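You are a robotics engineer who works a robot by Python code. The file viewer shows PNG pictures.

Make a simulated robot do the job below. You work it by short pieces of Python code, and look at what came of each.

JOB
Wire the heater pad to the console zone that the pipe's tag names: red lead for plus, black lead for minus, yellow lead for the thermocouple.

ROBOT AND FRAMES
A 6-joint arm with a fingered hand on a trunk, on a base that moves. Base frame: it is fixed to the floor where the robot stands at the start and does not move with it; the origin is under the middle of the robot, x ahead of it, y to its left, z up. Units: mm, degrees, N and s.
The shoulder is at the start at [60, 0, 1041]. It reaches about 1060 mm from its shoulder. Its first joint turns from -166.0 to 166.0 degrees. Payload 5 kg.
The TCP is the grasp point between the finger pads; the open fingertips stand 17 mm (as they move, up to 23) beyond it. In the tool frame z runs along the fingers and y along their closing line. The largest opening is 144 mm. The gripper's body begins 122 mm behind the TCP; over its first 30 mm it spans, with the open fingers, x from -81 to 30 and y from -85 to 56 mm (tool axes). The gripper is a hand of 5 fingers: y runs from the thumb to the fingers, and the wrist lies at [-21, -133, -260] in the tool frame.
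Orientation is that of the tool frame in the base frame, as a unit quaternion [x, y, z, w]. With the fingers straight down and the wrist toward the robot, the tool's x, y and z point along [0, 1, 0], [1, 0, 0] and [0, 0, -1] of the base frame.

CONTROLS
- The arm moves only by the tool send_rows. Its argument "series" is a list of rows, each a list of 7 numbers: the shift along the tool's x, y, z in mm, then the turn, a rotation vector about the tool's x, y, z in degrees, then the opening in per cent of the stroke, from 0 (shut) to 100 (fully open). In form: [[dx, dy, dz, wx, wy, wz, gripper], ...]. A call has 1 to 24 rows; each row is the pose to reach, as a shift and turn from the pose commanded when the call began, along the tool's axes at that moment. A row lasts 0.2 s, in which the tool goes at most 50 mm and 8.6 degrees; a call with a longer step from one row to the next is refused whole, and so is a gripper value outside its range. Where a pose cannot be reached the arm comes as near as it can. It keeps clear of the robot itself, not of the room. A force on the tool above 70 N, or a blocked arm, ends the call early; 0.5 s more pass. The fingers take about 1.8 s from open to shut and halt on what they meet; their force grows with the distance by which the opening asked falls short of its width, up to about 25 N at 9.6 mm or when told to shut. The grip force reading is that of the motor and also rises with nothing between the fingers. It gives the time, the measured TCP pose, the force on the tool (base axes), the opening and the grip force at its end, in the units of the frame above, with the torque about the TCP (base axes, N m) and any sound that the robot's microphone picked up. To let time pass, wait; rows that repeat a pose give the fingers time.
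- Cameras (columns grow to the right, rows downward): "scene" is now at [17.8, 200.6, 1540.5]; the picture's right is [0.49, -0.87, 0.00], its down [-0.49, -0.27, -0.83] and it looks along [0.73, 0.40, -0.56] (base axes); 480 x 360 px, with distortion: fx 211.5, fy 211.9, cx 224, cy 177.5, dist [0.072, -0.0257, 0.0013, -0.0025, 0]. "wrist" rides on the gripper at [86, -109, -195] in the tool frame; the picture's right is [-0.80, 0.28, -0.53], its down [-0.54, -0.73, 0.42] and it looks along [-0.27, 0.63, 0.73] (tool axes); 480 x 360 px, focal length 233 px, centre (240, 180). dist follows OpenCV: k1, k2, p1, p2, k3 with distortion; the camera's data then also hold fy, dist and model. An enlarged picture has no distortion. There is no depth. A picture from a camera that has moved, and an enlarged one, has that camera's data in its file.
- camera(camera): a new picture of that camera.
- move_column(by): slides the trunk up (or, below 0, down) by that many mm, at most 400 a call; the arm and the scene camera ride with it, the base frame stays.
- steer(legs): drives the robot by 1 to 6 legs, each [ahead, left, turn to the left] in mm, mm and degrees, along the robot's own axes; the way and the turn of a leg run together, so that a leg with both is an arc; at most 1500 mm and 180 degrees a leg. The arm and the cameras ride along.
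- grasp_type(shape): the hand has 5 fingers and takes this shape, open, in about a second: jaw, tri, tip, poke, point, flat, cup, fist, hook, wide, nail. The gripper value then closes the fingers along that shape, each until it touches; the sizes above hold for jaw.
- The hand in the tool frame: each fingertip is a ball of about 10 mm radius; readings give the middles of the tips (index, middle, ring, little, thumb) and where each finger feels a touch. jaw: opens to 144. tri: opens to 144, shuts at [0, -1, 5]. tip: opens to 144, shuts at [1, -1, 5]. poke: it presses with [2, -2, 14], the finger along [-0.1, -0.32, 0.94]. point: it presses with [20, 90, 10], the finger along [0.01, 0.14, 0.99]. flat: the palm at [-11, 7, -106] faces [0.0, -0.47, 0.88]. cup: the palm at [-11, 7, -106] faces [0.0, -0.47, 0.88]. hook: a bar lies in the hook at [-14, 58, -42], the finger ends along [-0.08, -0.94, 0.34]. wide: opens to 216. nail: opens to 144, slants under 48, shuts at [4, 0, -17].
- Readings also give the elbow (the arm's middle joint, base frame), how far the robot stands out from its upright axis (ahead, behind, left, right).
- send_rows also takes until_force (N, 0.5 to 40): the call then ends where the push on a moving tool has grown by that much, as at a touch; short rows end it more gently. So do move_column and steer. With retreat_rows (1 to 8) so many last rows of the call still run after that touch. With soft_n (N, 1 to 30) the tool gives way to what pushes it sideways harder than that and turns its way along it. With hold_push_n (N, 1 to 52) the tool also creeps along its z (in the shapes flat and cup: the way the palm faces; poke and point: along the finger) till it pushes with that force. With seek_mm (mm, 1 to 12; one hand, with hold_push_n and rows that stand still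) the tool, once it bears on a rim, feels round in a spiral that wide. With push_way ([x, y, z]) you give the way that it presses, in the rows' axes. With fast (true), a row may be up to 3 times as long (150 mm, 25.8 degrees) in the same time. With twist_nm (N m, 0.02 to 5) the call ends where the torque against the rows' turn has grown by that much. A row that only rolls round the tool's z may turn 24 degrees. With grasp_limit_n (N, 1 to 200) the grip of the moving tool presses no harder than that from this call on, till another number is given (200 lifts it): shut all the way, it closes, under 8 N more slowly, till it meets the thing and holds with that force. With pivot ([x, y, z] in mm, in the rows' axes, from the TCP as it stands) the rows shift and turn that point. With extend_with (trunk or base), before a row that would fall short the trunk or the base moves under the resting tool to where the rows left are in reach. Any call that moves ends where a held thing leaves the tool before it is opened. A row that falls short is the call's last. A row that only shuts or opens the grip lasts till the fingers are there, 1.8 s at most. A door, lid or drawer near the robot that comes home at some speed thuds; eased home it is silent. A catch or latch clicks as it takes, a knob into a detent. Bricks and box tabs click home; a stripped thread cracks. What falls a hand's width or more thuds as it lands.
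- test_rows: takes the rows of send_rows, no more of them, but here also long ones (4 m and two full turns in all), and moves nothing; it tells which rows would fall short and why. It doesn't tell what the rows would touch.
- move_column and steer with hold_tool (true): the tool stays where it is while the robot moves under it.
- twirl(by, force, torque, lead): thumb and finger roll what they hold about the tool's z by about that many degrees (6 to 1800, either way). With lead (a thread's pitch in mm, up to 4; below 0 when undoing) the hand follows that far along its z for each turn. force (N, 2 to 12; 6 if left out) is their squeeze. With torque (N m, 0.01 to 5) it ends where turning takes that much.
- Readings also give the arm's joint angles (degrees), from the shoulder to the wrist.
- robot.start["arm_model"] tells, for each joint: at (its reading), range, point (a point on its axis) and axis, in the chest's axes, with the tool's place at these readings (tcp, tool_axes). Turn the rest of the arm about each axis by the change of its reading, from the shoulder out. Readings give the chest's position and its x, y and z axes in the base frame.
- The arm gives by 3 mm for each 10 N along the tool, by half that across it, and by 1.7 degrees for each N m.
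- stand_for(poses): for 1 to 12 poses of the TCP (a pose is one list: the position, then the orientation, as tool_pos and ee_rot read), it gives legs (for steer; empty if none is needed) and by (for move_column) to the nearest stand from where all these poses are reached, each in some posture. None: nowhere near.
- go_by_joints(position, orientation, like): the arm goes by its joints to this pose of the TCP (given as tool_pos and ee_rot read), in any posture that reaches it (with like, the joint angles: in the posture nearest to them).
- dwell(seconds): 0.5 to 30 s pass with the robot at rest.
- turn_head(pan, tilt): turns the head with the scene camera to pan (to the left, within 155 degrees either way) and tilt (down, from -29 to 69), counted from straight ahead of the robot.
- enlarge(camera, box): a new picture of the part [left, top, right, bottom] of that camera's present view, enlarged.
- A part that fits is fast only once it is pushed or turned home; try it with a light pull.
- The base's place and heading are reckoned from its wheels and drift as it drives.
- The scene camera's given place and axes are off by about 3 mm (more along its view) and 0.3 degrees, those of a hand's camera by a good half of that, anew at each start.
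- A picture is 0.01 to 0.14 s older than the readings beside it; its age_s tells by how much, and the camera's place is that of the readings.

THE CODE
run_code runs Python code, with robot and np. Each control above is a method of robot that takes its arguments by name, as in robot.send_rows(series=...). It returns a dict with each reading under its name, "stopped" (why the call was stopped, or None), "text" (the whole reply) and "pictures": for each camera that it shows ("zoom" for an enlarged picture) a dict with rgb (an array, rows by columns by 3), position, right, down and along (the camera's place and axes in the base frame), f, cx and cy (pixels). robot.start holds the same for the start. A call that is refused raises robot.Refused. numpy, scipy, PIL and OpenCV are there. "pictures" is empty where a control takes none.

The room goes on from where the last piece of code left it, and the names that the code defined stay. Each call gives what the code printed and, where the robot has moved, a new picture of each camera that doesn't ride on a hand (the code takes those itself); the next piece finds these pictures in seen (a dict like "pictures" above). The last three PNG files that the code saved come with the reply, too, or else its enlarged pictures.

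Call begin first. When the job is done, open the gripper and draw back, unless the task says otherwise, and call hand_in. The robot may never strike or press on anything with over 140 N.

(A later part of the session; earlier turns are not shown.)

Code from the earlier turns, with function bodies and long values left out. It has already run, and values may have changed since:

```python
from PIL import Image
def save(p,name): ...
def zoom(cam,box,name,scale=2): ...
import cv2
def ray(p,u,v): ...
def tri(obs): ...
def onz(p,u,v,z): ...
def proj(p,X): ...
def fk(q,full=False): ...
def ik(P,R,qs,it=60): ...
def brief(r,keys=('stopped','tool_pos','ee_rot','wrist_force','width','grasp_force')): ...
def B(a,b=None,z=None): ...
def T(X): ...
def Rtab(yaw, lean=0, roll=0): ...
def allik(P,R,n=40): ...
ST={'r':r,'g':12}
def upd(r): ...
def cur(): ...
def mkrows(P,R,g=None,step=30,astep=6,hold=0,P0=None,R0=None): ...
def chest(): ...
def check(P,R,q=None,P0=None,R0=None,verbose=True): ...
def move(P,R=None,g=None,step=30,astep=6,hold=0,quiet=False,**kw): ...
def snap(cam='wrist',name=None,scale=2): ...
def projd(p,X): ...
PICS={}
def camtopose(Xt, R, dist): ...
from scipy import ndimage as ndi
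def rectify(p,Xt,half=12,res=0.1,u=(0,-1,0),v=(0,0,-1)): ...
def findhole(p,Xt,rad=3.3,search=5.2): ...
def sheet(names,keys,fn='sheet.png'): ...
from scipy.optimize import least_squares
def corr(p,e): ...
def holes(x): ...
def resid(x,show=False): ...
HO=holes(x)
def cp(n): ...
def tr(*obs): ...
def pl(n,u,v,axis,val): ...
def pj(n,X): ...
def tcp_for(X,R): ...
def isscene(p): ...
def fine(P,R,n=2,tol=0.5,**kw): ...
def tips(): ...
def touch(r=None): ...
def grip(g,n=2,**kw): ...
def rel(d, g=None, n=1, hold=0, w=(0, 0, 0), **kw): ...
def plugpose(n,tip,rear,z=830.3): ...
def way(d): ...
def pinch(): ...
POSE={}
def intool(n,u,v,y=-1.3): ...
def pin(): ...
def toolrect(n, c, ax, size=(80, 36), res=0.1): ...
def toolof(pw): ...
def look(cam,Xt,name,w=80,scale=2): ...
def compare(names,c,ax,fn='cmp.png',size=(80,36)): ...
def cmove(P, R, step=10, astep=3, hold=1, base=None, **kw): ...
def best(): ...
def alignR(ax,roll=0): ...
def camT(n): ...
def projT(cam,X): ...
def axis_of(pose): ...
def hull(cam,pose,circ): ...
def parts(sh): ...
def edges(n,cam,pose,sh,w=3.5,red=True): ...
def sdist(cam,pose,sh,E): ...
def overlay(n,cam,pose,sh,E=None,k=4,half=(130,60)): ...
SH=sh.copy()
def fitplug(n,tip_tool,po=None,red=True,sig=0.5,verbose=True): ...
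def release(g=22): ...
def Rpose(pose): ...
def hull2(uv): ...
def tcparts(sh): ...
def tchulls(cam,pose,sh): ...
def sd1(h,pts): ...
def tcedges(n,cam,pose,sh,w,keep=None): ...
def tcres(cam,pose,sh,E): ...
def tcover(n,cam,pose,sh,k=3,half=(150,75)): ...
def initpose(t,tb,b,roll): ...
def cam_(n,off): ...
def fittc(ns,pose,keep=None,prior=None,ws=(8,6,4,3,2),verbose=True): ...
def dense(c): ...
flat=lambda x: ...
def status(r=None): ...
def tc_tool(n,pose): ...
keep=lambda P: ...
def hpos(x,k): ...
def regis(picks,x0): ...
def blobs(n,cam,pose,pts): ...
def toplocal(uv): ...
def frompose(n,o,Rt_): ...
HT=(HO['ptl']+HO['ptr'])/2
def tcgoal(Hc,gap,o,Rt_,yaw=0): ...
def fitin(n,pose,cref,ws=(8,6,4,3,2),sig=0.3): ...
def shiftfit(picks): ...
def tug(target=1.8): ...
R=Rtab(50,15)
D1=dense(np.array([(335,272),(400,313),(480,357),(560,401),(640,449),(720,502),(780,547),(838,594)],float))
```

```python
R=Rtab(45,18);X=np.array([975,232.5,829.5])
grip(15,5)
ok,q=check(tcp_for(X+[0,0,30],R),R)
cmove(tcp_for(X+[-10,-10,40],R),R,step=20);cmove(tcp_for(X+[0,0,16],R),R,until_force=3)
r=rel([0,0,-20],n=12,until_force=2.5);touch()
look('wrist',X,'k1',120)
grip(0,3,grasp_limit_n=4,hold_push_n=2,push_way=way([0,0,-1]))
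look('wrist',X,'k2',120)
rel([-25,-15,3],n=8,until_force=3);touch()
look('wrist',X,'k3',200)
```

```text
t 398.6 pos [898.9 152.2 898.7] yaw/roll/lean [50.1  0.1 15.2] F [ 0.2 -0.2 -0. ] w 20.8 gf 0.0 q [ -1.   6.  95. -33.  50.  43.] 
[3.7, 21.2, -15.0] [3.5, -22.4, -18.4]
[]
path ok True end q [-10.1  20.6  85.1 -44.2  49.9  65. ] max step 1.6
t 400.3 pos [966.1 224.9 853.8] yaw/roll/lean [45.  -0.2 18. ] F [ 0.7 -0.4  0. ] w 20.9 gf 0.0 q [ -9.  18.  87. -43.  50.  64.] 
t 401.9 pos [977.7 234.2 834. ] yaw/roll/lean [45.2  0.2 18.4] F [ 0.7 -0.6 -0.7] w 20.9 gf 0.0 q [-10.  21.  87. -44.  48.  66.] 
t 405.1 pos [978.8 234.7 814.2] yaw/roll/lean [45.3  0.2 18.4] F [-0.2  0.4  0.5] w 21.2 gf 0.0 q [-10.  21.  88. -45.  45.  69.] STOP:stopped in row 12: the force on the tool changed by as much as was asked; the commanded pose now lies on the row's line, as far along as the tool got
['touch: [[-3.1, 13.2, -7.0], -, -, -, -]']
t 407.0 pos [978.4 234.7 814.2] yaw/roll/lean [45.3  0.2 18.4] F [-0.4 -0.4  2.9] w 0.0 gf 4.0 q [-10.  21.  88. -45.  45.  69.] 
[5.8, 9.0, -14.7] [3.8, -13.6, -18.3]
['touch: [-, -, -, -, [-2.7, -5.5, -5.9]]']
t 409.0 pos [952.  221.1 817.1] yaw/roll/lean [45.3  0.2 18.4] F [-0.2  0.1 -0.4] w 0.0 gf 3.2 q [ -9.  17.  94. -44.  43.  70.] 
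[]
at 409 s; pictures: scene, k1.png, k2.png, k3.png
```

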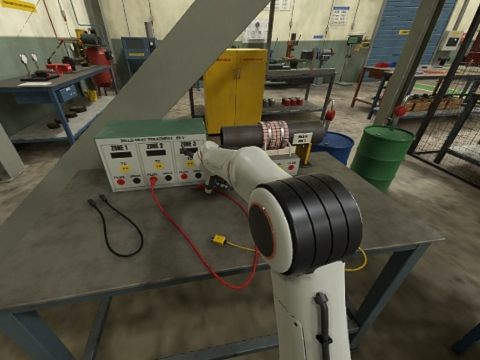

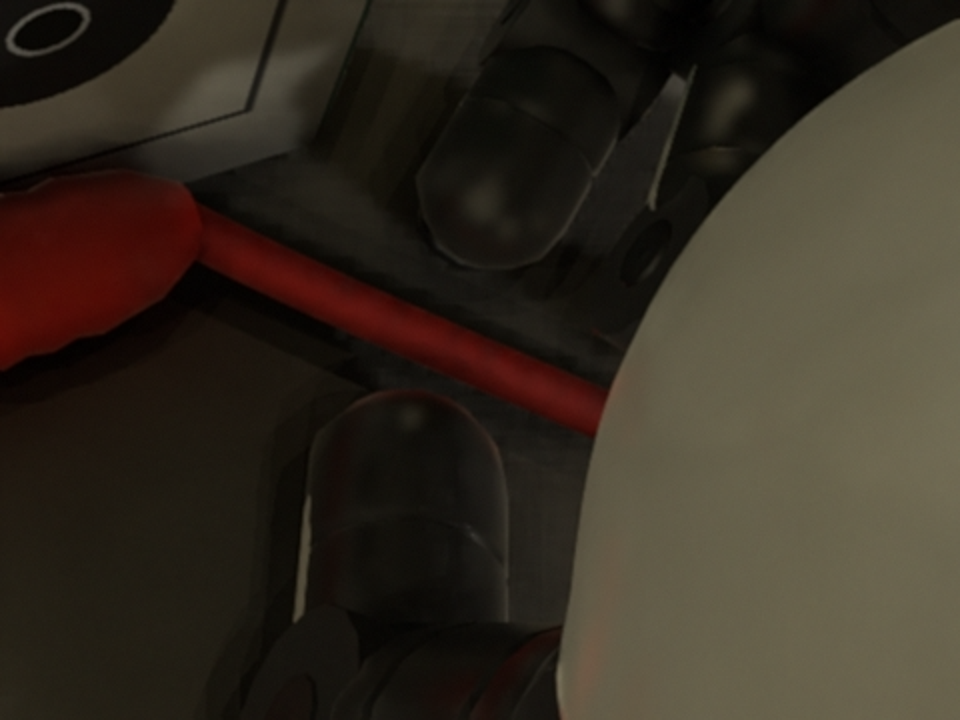

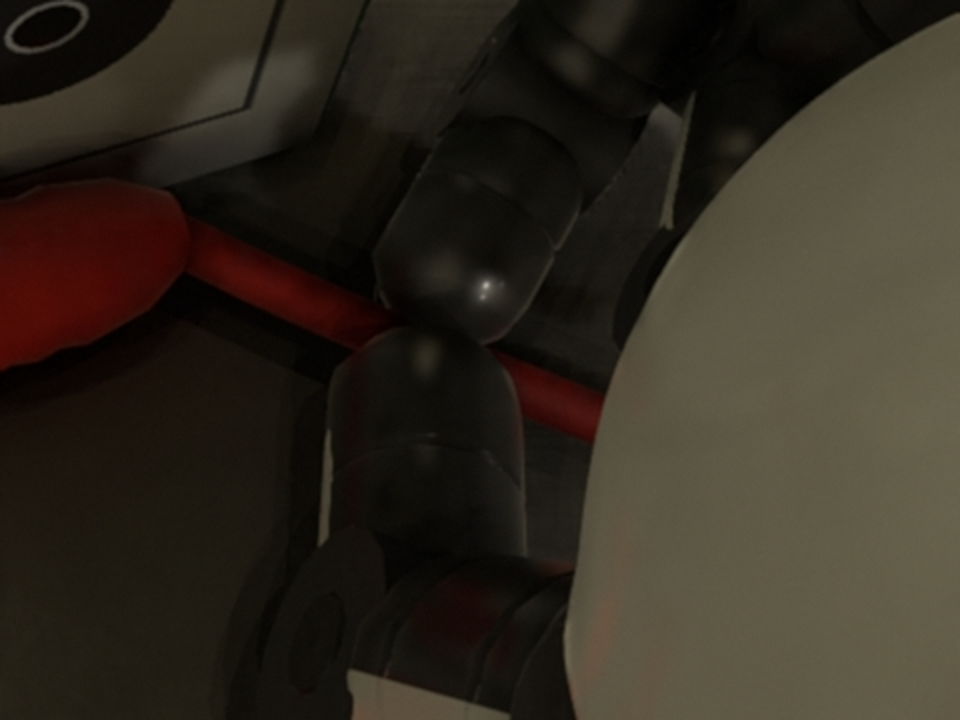

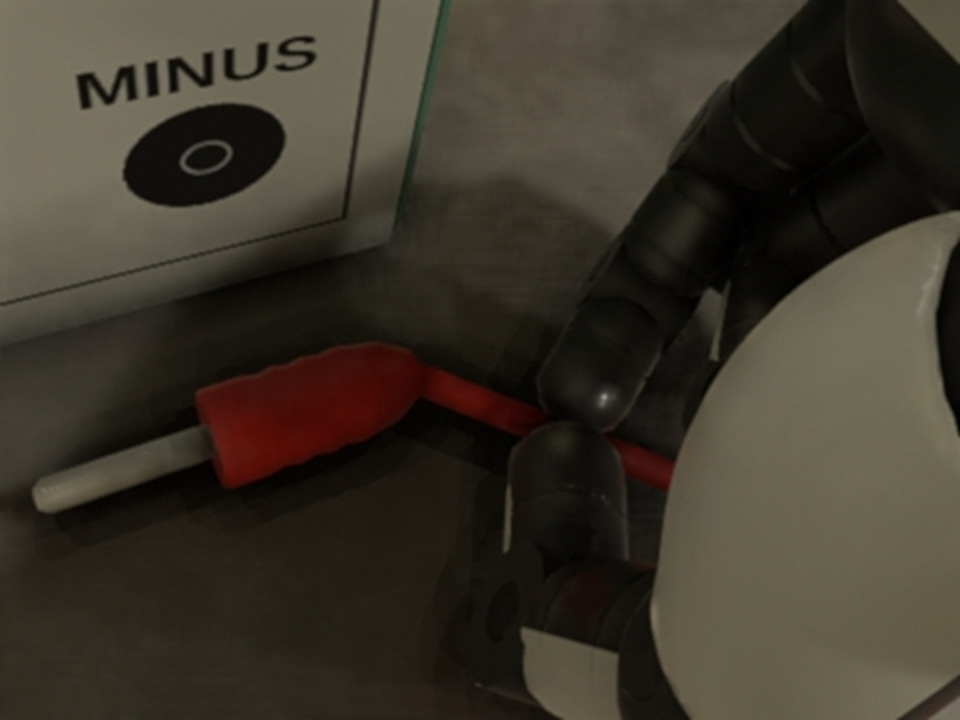

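```python
rel([-40,-100,0],w=(0,0,-5),n=20,until_force=3);touch()
rel([-15,-15,0],n=5,until_force=3)
look('wrist',pin()+[20,30,0],'k3',200)
release(18)
rel([0,0,45],n=5)
cmove([890,110,890],Rtab(70,20),step=20)
look('wrist',[925,160,830],'k1',160);look('scene',[800,100,830],'k3',260)
```

```text
t 413.9 pos [912.3 120.  816.3] yaw/roll/lean [40.1  0.3 18.2] F [-0.2 -0.7 -0.9] w 0.0 gf 2.8 q [  0.  10. 102. -41.  39.  66.] 
[]
t 415.2 pos [898.1 105.2 815.8] yaw/roll/lean [40.2  0.3 18.2] F [-0.2  0.2 -0.4] w 0.0 gf 2.9 q [  2.   8. 105. -40.  38.  64.] 
t 417.0 pos [897.9 104.9 815.6] yaw/roll/lean [40.2  0.5 18.1] F [-0.  -0.1 -0. ] w 26.5 gf 0.0 q [  2.   8. 105. -40.  38.  64.] 
[]
t 418.6 pos [897.9 105.6 863.7] yaw/roll/lean [40.2  0.3 18.1] F [-0.6 -0.3 -0.6] w 26.5 gf 0.1 q [  2.   6. 101. -38.  44.  58.] 
t 421.1 pos [888.8 108.5 889.1] yaw/roll/lean [69.7  0.  19.8] F [0.  0.3 0.1] w 26.5 gf 0.1 q [13.  6. 98.  7. 43. -8.]
at 421 s; pictures: scene, k1.png, k3.png
```

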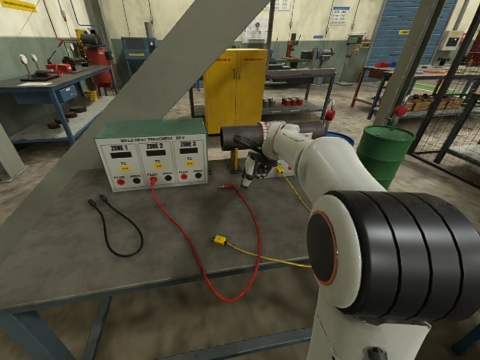

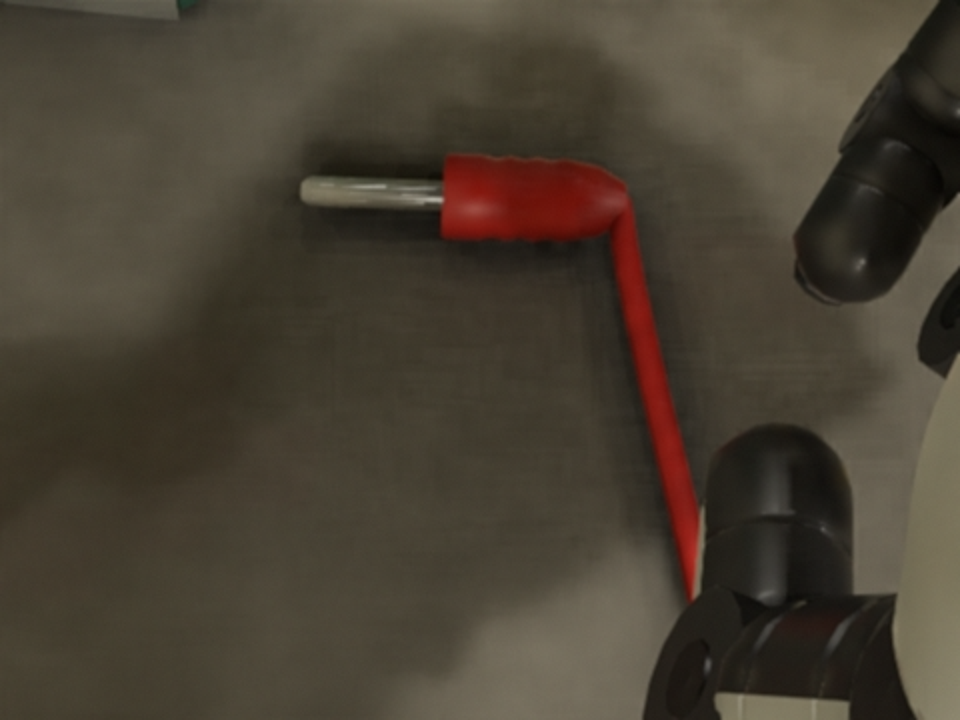

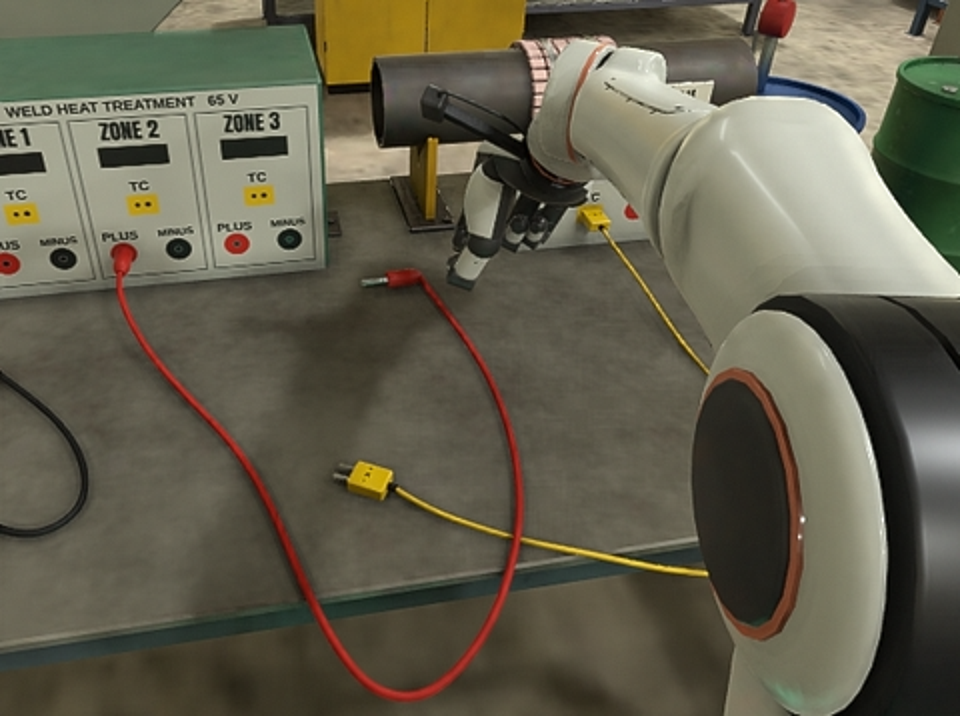

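```python
def fitflat(n,tip,rear,red=True):
    tp,e,yaw=plugpose(n,tip,rear,830)
    cam=camT(n);pose=np.r_[tp,yaw,0]
    for w in (6,4,3,2):
        E=edges(n,cam,pose,SH,w=w,red=red)
        s=least_squares(lambda x:np.r_[sdist(cam,x,SH,E),(x[2]-830)*10,x[4]*5],pose,loss='soft_l1',f_scale=0.4);pose=s.x
    print('flat pose',pose,'rms %.2f'%np.std(s.fun));return pose
pr=fitflat('k1',(300,191),(629,205))
PO=np.array([3.3,-1,-16.0])
R=Rtab(pr[3],25);X=pr[:3]-47.5*axis_of(pr);X[2]=830
ok,q=check(tcp_for(X,R),R)
Rg=Rtab(-3,23,22);check(tcp_for(HO['pp']-[18,0,0],Rg),Rg,q,tcp_for(X+[0,0,60],R),R)
grip(21,4)
cmove(tcp_for(X+[0,0,35],R),R,step=15);cmove(tcp_for(X+[0,0,16],R),R)
r=rel([0,0,-20],n=13,until_force=2.5);touch()
look('wrist',X+8*axis_of(pr),'k1',120)
```

```text
tip [960.8 198.6 830. ] rear [963.4 128.  830. ] len 70.7 yaw 92.1
flat pose [960.9 197.8 830.   92.5   0.1] rms 0.29
path ok True end q [ 13.3  27.6  81.2  28.5  53.9 -45.4] max step 2.2
path ok True end q [ 22.7  41.9  48.6 -32.3  78.7  61.5] max step 9.4
t 422.0 pos [888.  108.9 889. ] yaw/roll/lean [69.9 -0.2 20. ] F [ 0.2  0.1 -0.1] w 29.1 gf 0.0 q [13.  6. 98.  8. 43. -8.] 
[2.8, 26.1, -15.8] [3.4, -25.5, -17.9]
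[]
t 424.0 pos [963.5 155.3 849.7] yaw/roll/lean [92.9  0.1 24.8] F [ 0.7 -0.1 -0.8] w 29.1 gf 0.0 q [ 13.  26.  78.  25.  58. -43.] 
t 425.8 pos [962.1 156.3 831.3] yaw/roll/lean [92.7  0.4 25.1] F [-0.5  0.6  0.2] w 29.1 gf 0.1 q [ 13.  27.  80.  26.  56. -44.] 
t 428.9 pos [964.6 156.6 815.2] yaw/roll/lean [92.7  0.4 25. ] F [0.1 1.4 1.5] w 29.5 gf 0.1 q [ 13.  27.  81.  28.  54. -45.] STOP:stopped in row 13: the force on the tool changed by as much as was asked; the commanded pose now lies on the row's line, as far along as the tool got
['touch: [[-4.7, 19.5, -6.6], -, -, -, -]']
at 429 s; pictures: scene, k1.png
```

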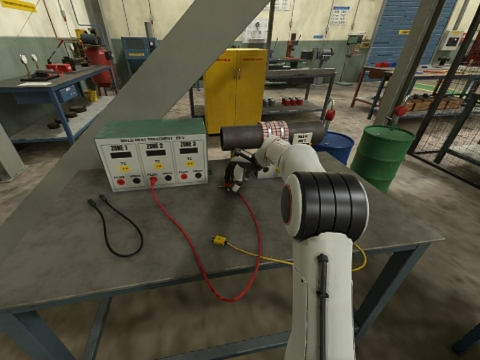

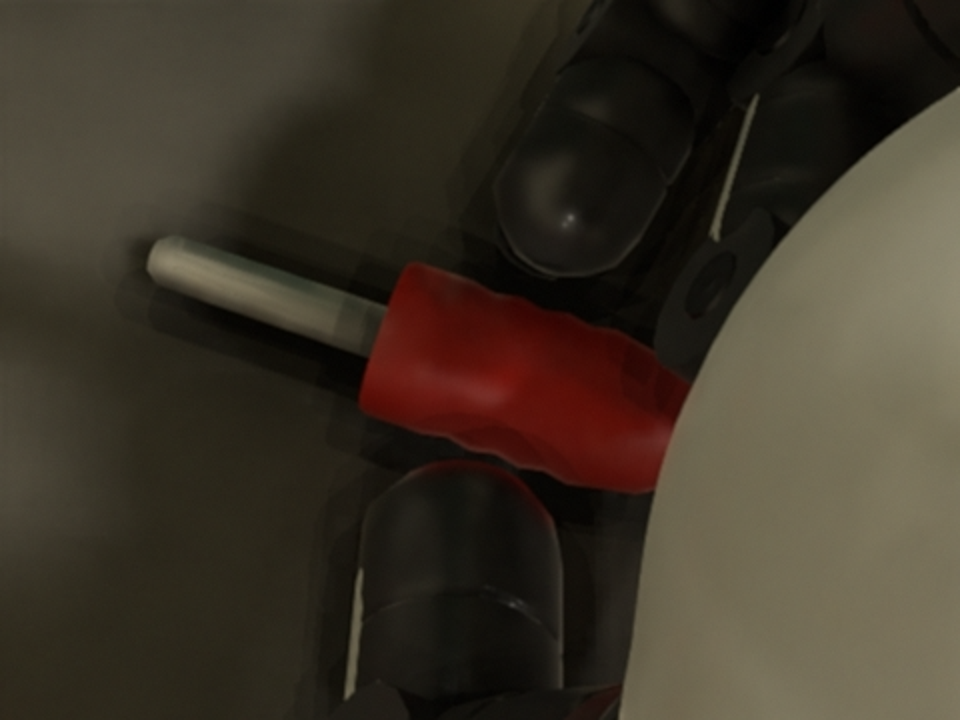

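```python
p_,R_=POSE['k1'];ztab=(p_+R_@[-4.2,0,-7.0])[2]
t0=intool('k1',148,256,-1.5)
o=fitplug('k1',t0,po=R_.T@(np.r_[X[:2],ztab+9.9]-p_))
grip(0,3,grasp_limit_n=5,hold_push_n=3,push_way=way([0,0,-1]))
grip(0,2,grasp_limit_n=11)
rel([0,0,32],n=4,hold=1);touch()
PO=np.array([3.3,-2.0,-16.0])
look('wrist',pin()+15*axis_of(pr),'k2',110);look('scene',pin()+15*axis_of(pr),'k3',48)
o=fitplug('k2',o[1]);Image.fromarray(o[3]).save('ov.png')
```

```text
k1 tip [959.  197.5 831.3] yaw,pitch [93.6  2.2] | tool tip [44.5 -2.1  3.4] yaw -1.0 pitch 22.9 len 47.3 off [ 0.2  1.1 -0.5] rms 0.21 [212, 114]
t 430.8 pos [962.1 155.7 814.1] yaw/roll/lean [92.5  0.4 25. ] F [-0.1 -0.3  2.1] w 14.3 gf 4.4 q [ 13.  27.  81.  28.  54. -45.] 
[4.4, 15.5, -16.6] [2.3, -20.4, -18.4]
['touch: [[3.2, 8.0, -13.7], -, -, -, [1.6, -11.1, -15.2]]']
t 431.5 pos [962.1 155.8 813.8] yaw/roll/lean [92.5  0.4 25. ] F [-0.2 -0.3  2.5] w 13.3 gf 11.0 q [ 13.  27.  81.  28.  54. -45.] 
[4.1, 14.5, -16.3] [2.5, -19.2, -18.4]
['touch: [[2.4, 8.3, -14.5], -, -, -, [2.5, -10.9, -16.8]]']
t 432.7 pos [962.  156.6 845.7] yaw/roll/lean [92.5  0.4 25. ] F [-0.6  0.8  0.2] w 13.0 gf 5.4 q [ 13.  26.  79.  25.  58. -43.] 
['touch: [[4.4, 7.9, -15.6], -, -, -, [2.9, -11.2, -17.1]]']
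k2 tip [955.3 197.3 862.1] yaw,pitch [96.3  2. ] | tool tip [46.  -5.5  2.1] yaw -3.9 pitch 22.9 len 46.5 off [ 0.1  0.3 -0.1] rms 0.20 [235, 126]
at 433 s; pictures: scene, k2.png, k3.png, ov.png
```

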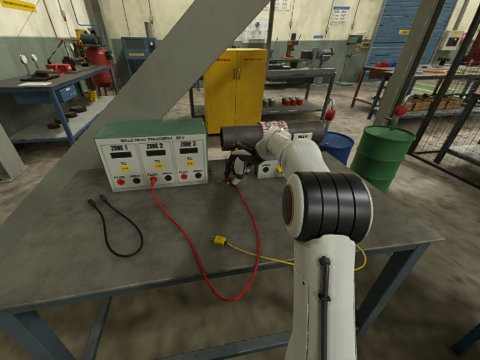

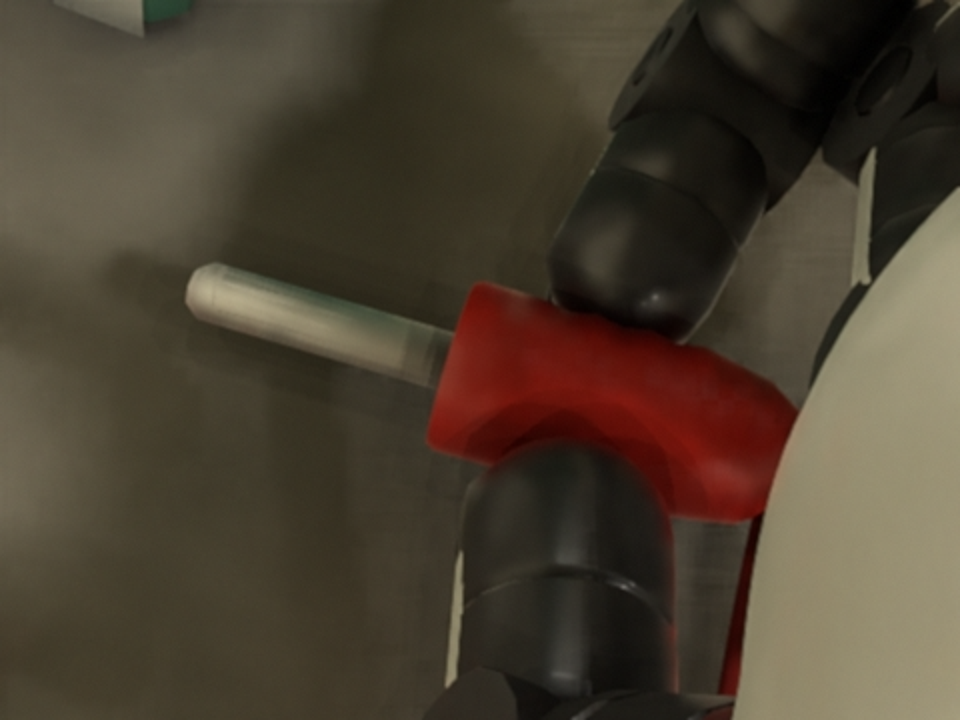

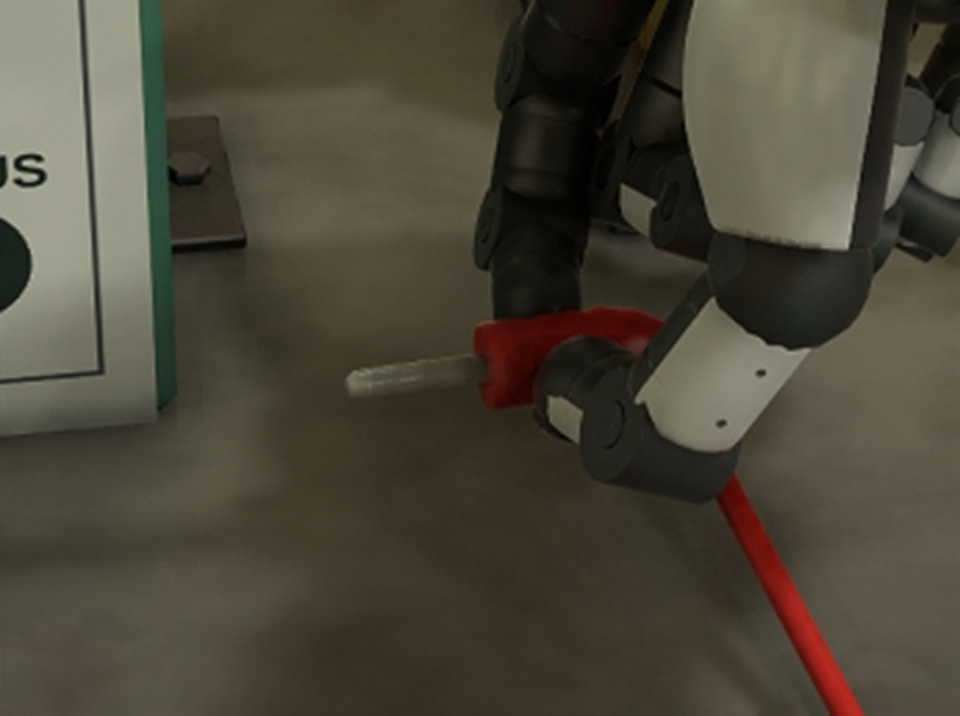

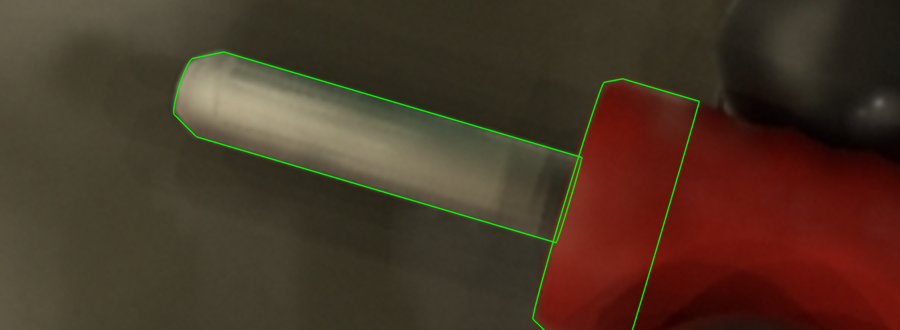

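```python
tt,at=o[1],o[2]
grip(0,1,grasp_limit_n=20)
for X_,R in (([930,60,900],Rtab(60,25)),([905,-70,915],Rtab(25,25,8)),([920,-152,885],Rtab(-3,23,20))):
    r=cmove(tcp_for(X_,R),R,step=12,astep=4,hold=0)
    if r['stopped']:break
touch()
look('wrist',pin()+[20,0,0],'k2',110);o=fitplug('k2',tt);tt,at=o[1],o[2];Image.fromarray(o[3]).save('ov.png')
if not r['stopped']:
    R=alignR(at,22);P=HO['pp']-[16,0,0]-R@tt;check(P,R)
    cmove(P,R,step=8);touch()
    look('wrist',pin()+[28,0,0],'k2',110);o=fitplug('k2',tt);tt,at=o[1],o[2]
    snap('wrist','w.png');print(HO['pp'],pj('k2',HO['pp']))
```

```text
t 433.2 pos [962.1 156.6 845.4] yaw/roll/lean [92.7  0.4 25. ] F [ 0.3  0.2 -0.3] w 12.3 gf 9.0 q [ 13.  26.  79.  25.  58. -43.] 
[5.0, 15.1, -16.1] [3.2, -19.2, -18.3]
['touch: [[3.5, 8.0, -16.3], -, -, -, [3.8, -9.5, -17.0]]']
t 435.5 pos [933.8  62.4 883.5] yaw/roll/lean [60.3  0.  25.5] F [-0.5 -0.6 -0.7] w 11.8 gf 8.7 q [16. 12. 93. 10. 39. -1.] 
t 438.5 pos [905.9 -69.2 900.8] yaw/roll/lean [24.7  8.1 24.9] F [ 0.3  0.6 -1.4] w 11.9 gf 9.4 q [ 21.  13.  87. -22.  51.  44.] 
t 440.7 pos [ 925.  -145.3  869.7] yaw/roll/lean [-2.6 20.  23.3] F [-0.1  0.3 -0.1] w 11.7 gf 9.1 q [ 25.  27.  70. -31.  70.  64.] 
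['touch: [[3.4, 7.9, -15.1], -, -, -, [2.7, -9.4, -15.9]]']
k2 tip [ 966.4 -150.1  883.1] yaw,pitch [ 0.6 -3.4] | tool tip [43.9 -3.9  5.2] yaw -2.0 pitch 27.4 len 45.8 off [ 0.1  0.3 -0.2] rms 0.65 [224, 126]
path ok True end q [ 24.7  30.   68.3 -26.8  65.   66.4] max step 0.4
t 442.2 pos [ 952.1 -145.2  849.9] yaw/roll/lean [-2.2 22.  26.7] F [ 0.4  0.1 -0.2] w 11.7 gf 9.2 q [ 25.  30.  69. -27.  65.  67.] 
['touch: [[3.7, 8.3, -15.2], -, -, -, [1.2, -9.7, -16.0]]']
k2 tip [ 994.5 -150.   865.7] yaw,pitch [-0.5  1.3] | tool tip [44.4 -4.2  4.4] yaw -2.2 pitch 26.2 len 45.9 off [ 0.1  0.5 -0.2] rms 0.55 [230, 126]
[1009.9 -151.8  864. ] [182.5 249.9]
at 442 s; pictures: scene, ov.png, k2.png, w.png
```

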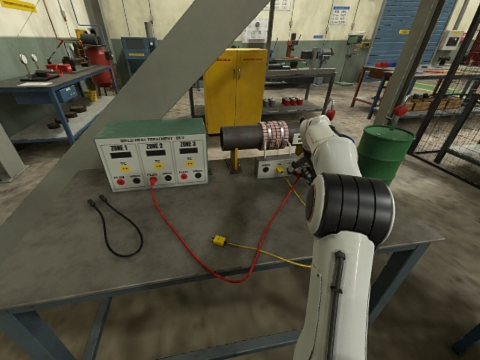

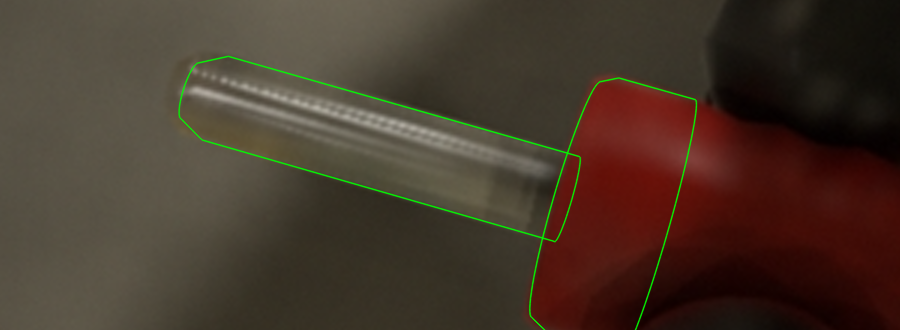

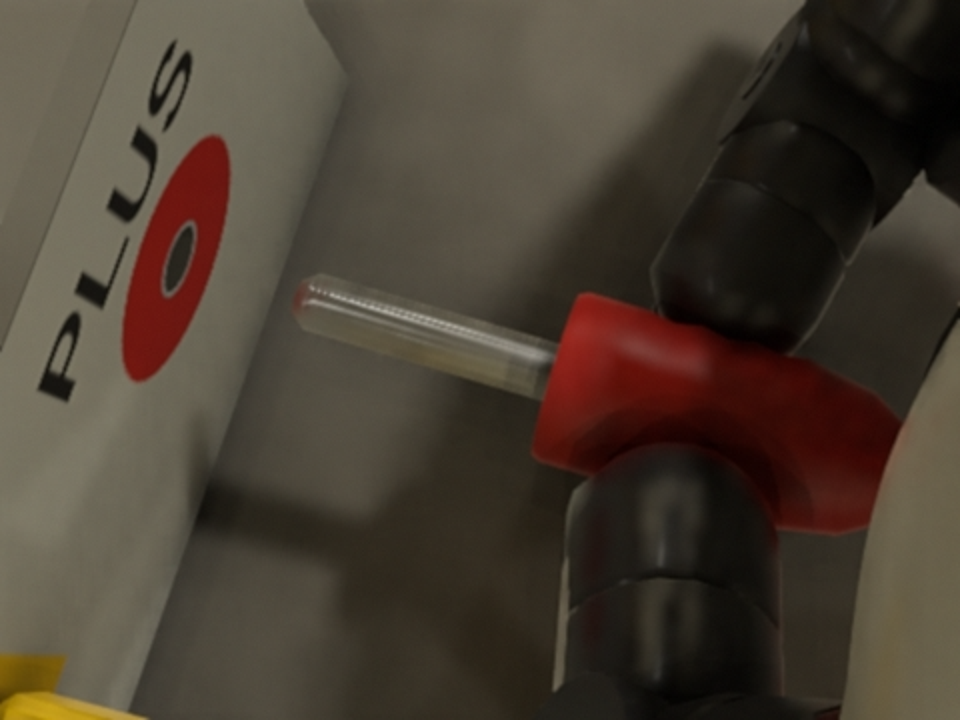

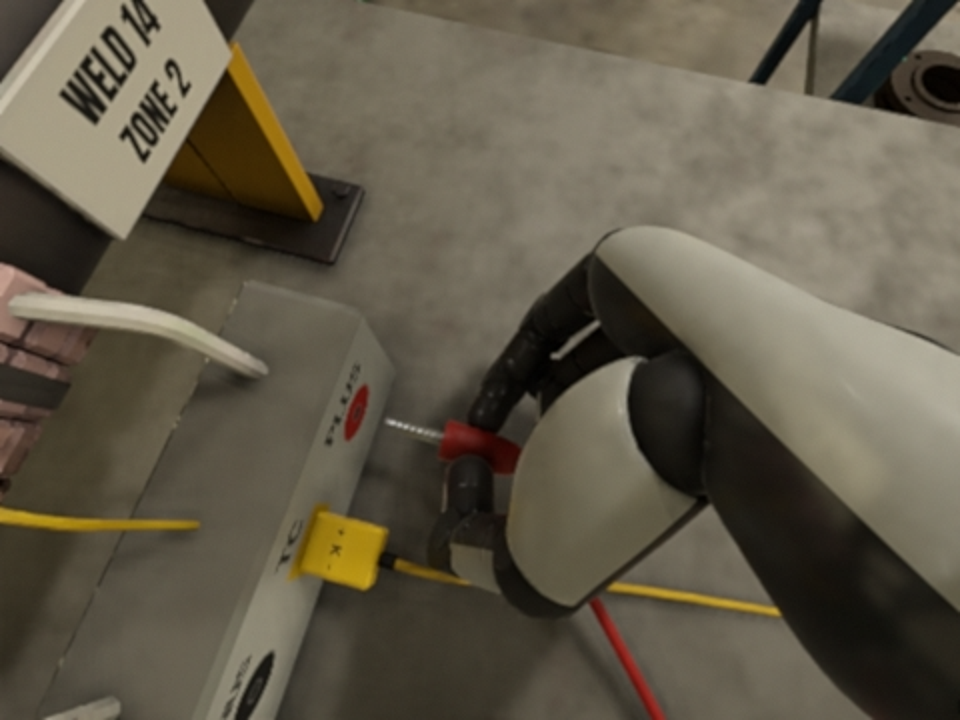

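```python
def edges(n,cam,pose,sh,w=3.5,red=True):
    img=cv2.GaussianBlur(PICS[n]['rgb'].astype('f4'),(0,0),0.6);out=[]
    for k,(circ,smax) in enumerate(parts(sh)):
        uv,S,d,l,nrm=hull(cam,pose,circ);cum=np.r_[0,np.cumsum(l)];ts=np.arange(0,cum[-1],1.0)
        j=np.searchsorted(cum,ts,'right')-1;f=(ts-cum[j])/l[j];pts=uv[j]+d[j]*f[:,None];s=S[j]+(np.roll(S,-1)[j]-S[j])*f
        m=s<smax
        if k==1 and not red:
            h0=hull(cam,pose,parts(sh)[0][0]);m&=sd1((h0[0],None,h0[2],h0[3],h0[4]),pts)>-100
        pts=pts[m];nn=nrm[j][m];ww=max(w,4) if k==0 else w;g=np.arange(-ww-1,ww+1.01,0.125)
        Q=pts[:,None]+nn[:,None]*g[None,:,None]-0.5
        pr=np.stack([ndi.map_coordinates(img[...,c],[Q[...,1],Q[...,0]],order=3,mode='nearest') for c in range(3)],-1)
        if k==1:
            sig=pr[...,0]-pr[...,1] if red else -np.log(pr.mean(-1)+8)*40
            gr=-(ndi.gaussian_filter1d(sig,4,axis=1,order=1))*8
            sc=gr*np.exp(-(g/w)**2*0.7);sc[:,:8]=0;sc[:,-8:]=0;i=sc.argmax(1);mag=gr[np.arange(len(i)),i]
            out.append((pts+nn*g[i][:,None])[mag>(4 if red else 2.5)])
        else:
            gr=np.linalg.norm(ndi.gaussian_filter1d(pr,3,axis=1,order=1),axis=2)*8;res=[]
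            for a in range(len(pts)):
                v=gr[a];pk=[i for i in range(8,len(g)-8) if v[i]>=v[i-1] and v[i]>v[i+1] and v[i]>3.5]
                if pk: res.append(pts[a]+nn[a]*g[pk[-1]])
            out.append(np.array(res).reshape(-1,2))
    return out
o1=fitplug('k1',t0,po=R_.T@(np.r_[X[:2],ztab+9.9]-p_))
o2=fitplug('k2',tt)
og=fitplug('g7',np.array([47,-7.3,3.5]),po=np.array([3.3,-2.3,-15.5]))
Image.fromarray(np.vstack([o1[3],o2[3],og[3]])).save('ov.png')
print(findhole(cp('k2'),HO['pp'])[3],cur()[0],POSE['k2'][0])
```

```text
k1 tip [956.7 196.7 835.7] yaw,pitch [96.7  8. ] | tool tip [45.8 -4.5 -0.8] yaw -4.1 pitch 17.0 len 47.1 off [ 0.3  0.9 -0.8] rms 0.71 [216, 115]
k2 tip [ 994.7 -149.7  868.3] yaw,pitch [-0.3  4.5] | tool tip [45.6 -5.5  2.4] yaw -3.6 pitch 23.2 len 46.3 off [ 0.1  0.6 -0.2] rms 0.21 [235, 126]
g7 tip [1008.6  461.6  865.8] yaw,pitch [0.8 0.7] | tool tip [47.5 -7.9  2.5] yaw -5.8 pitch 21.6 len 48.1 off [ 0.3  0.7 -0.4] rms 1.12 [218, 126]
[1009.9 -150.7  863.9] [ 952.1 -145.2  849.9] [ 953.  -146.2  849.3]
at 442 s; pictures: ov.png
```

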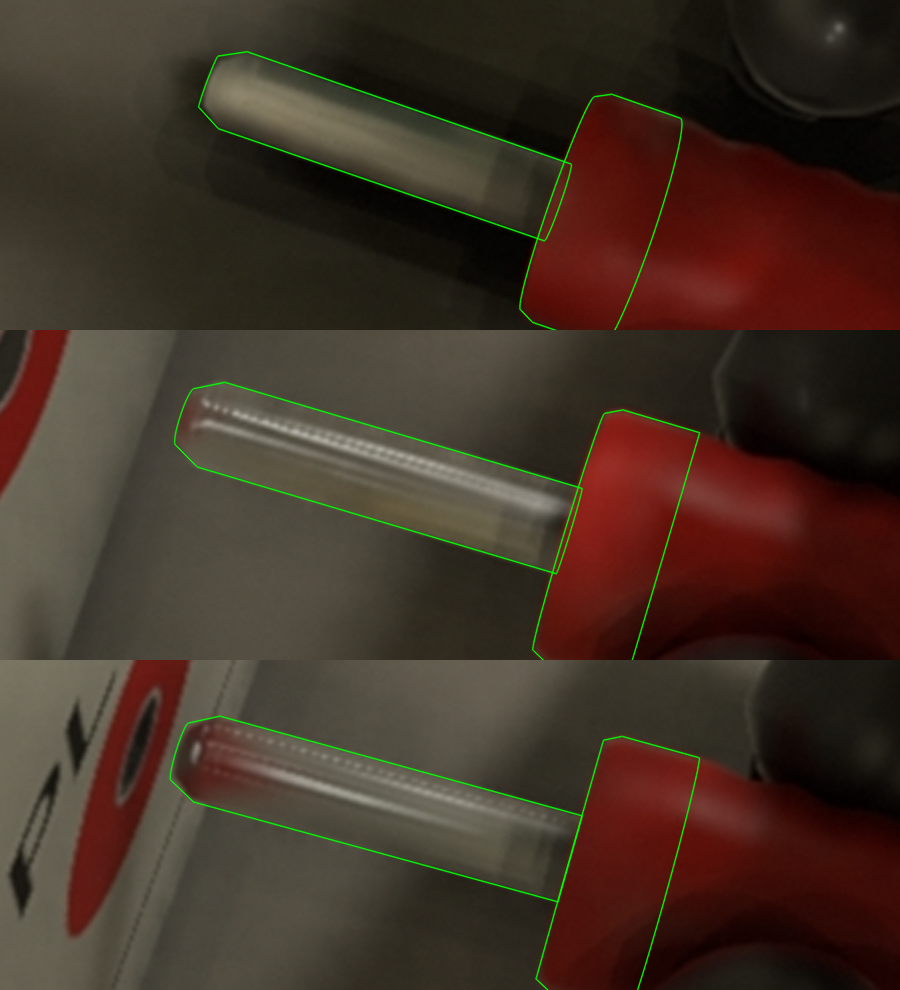

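```python
tt=np.array([45.5,-5.2,3.0]);at=(tt-PO)/np.linalg.norm(tt-PO)
Hp=np.array([1009.9,-150.9,864.0])
R=alignR(at,22);P=Hp-[5,0,0]-R@tt
cmove(P,R,step=4,until_force=3)
def aim(n,Hc,tt):
    p,R=POSE[n];cam=camT(n);tip=p+R@tt
    d=(tip-cam[0])/np.linalg.norm(tip-cam[0]);print('tip',tip,'tool_pos tip',cur()[0]+cur()[1]@tt,'ray',d*10)
    im,g=rectify(cp(n),Hc,18);Image.fromarray(im).save('hole.png')
    print('hole',findhole(cp(n),Hc)[3])
look('wrist',pin()+[28,0,0],'k2',110);o=fitplug('k2',tt);aim('k2',Hp,tt)
compare(['k2'],tt-30*at,at,size=(90,30))
```

```text
t 443.3 pos [ 961.2 -146.5  848.4] yaw/roll/lean [-4.  22.2 22.6] F [-0.  -0.1 -0.9] w 11.6 gf 9.2 q [ 24.  34.  60. -31.  74.  64.] 
k2 tip [1003.7 -151.   864.5] yaw,pitch [-0.5  0.4] | tool tip [45.5 -5.3  2.6] yaw -3.4 pitch 23.6 len 46.2 off [ 0.1  0.6 -0.2] rms 0.25 [234, 126]
tip [1003.9 -151.   864.1] tool_pos tip [1004.2 -150.2  864. ] ray [ 1.7 -1.1 -9.8]
hole [1009.9 -151.6  862. ]
at 443 s; pictures: scene, k2.png, hole.png, cmp.png
```

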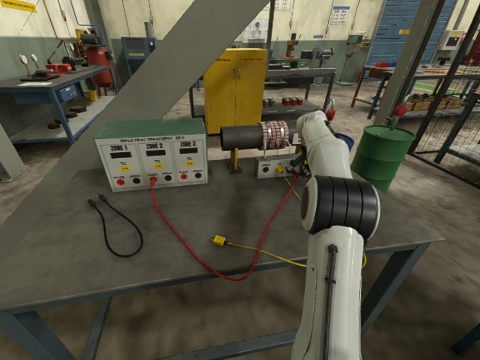

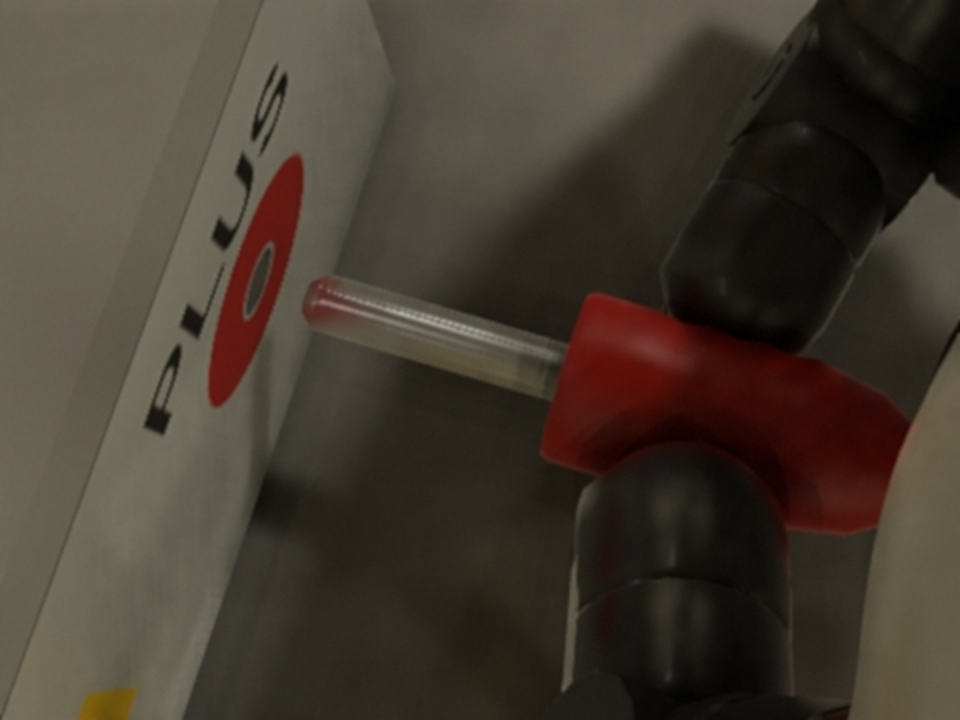

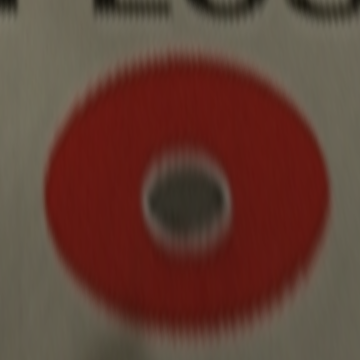

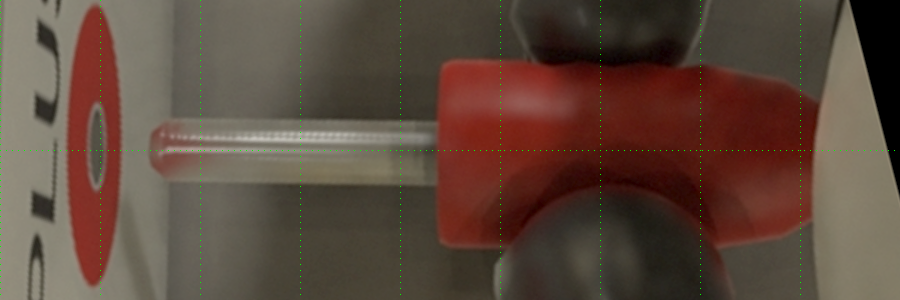

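```python
rel([2,-0.4,0],n=1)
r=rel([16,0,0],n=16,until_force=3);touch()
look('wrist',pin()+[28,0,0],'k2',160)
```

```text
t 443.9 pos [ 964.2 -148.5  848.7] yaw/roll/lean [-4.  22.3 22.7] F [-0.1 -0.3 -1.5] w 11.7 gf 9.1 q [ 24.  35.  59. -31.  74.  64.] 
t 447.2 pos [ 974.1 -146.9  849.9] yaw/roll/lean [-4.  22.1 22.9] F [-3.  -0.3  0.5] w 11.9 gf 13.2 q [ 23.  37.  56. -31.  76.  63.] STOP:stopped in row 14: the force on the tool changed by as much as was asked; the commanded pose now lies on the row's line, as far along as the tool got
['touch: [[3.8, 8.2, -15.0], -, -, -, [2.7, -10.1, -17.0]]']
at 447 s; pictures: scene, k2.png
```

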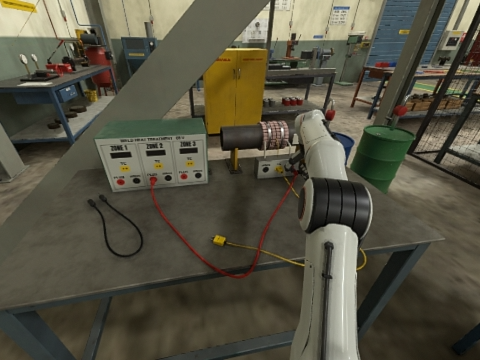

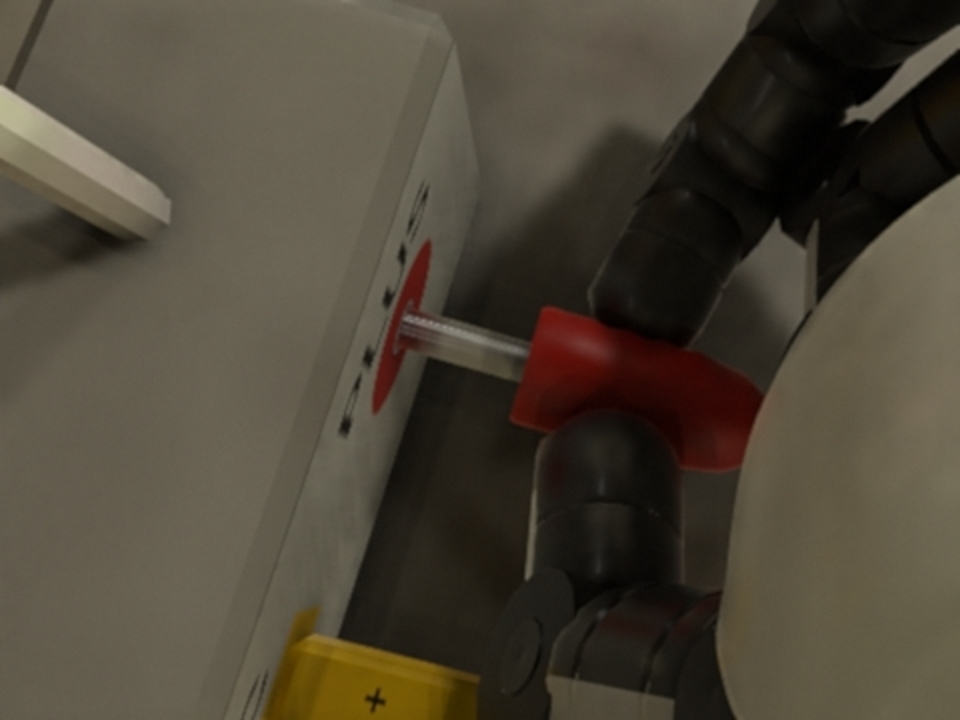

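```python
r=rel([14,0,0],n=12,hold=1,until_force=20,grasp_limit_n=25);touch()
look('wrist',pin()+[18,0,0],'k2',160);look('scene',[995,-110,870],'k3',48)
```

```text
t 450.1 pos [ 985.9 -147.7  850.1] yaw/roll/lean [-4.3 22.2 22.9] F [-14.5   1.7   2.1] w 12.0 gf 24.9 q [ 23.  40.  51. -32.  78.  63.] 
['touch: [[3.8, 8.2, -16.5], -, -, -, [2.0, -10.2, -17.4]]']
at 450 s; pictures: scene, k2.png, k3.png
```

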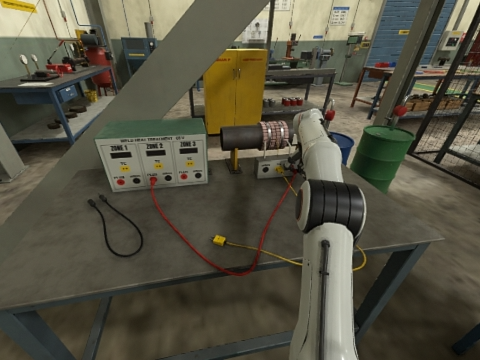

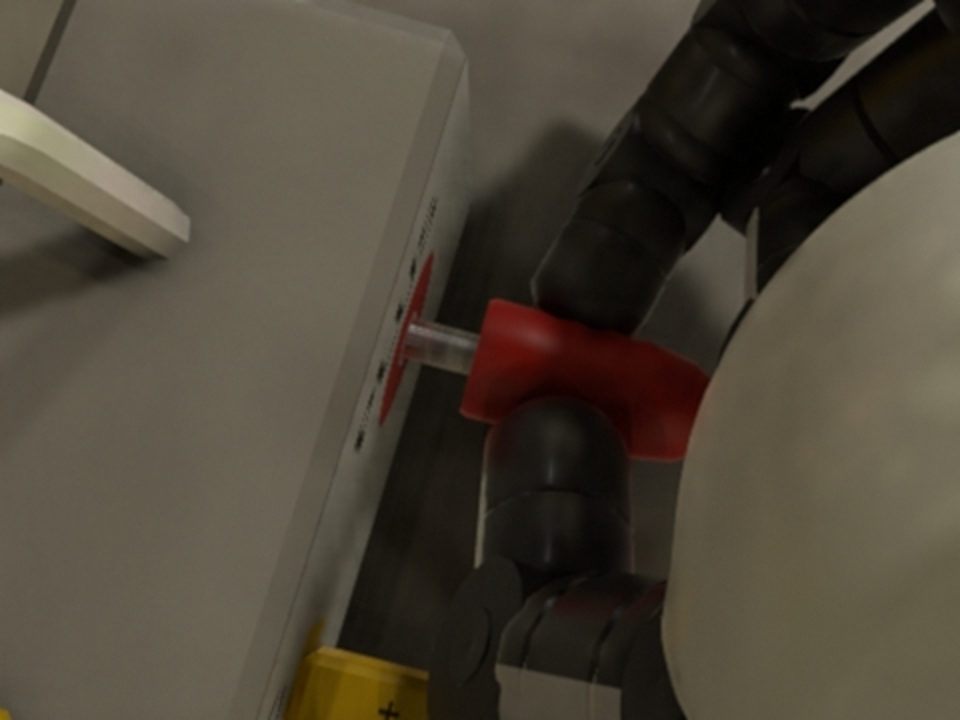

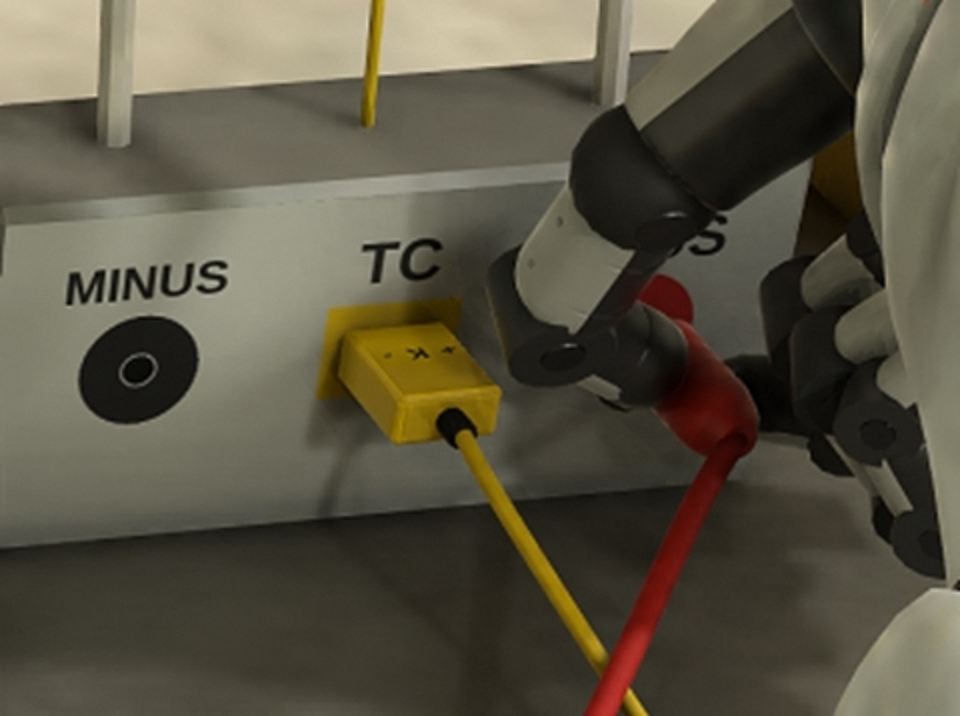

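```python
r=rel([13,0,0],n=12,hold=2,until_force=20);touch()
look('wrist',pin()+[18,0,0],'k2',130)
```

```text
t 453.1 pos [ 999.7 -146.9  850.4] yaw/roll/lean [-4.1 22.3 23.1] F [-17.5   1.9   3. ] w 12.1 gf 24.7 q [ 22.  43.  46. -33.  80.  62.] 
  !! heard: snap
['touch: [[4.3, 7.7, -16.1], -, -, -, [0.5, -9.9, -17.3]]', 'heard: snap']
at 453 s; pictures: scene, k2.png
```

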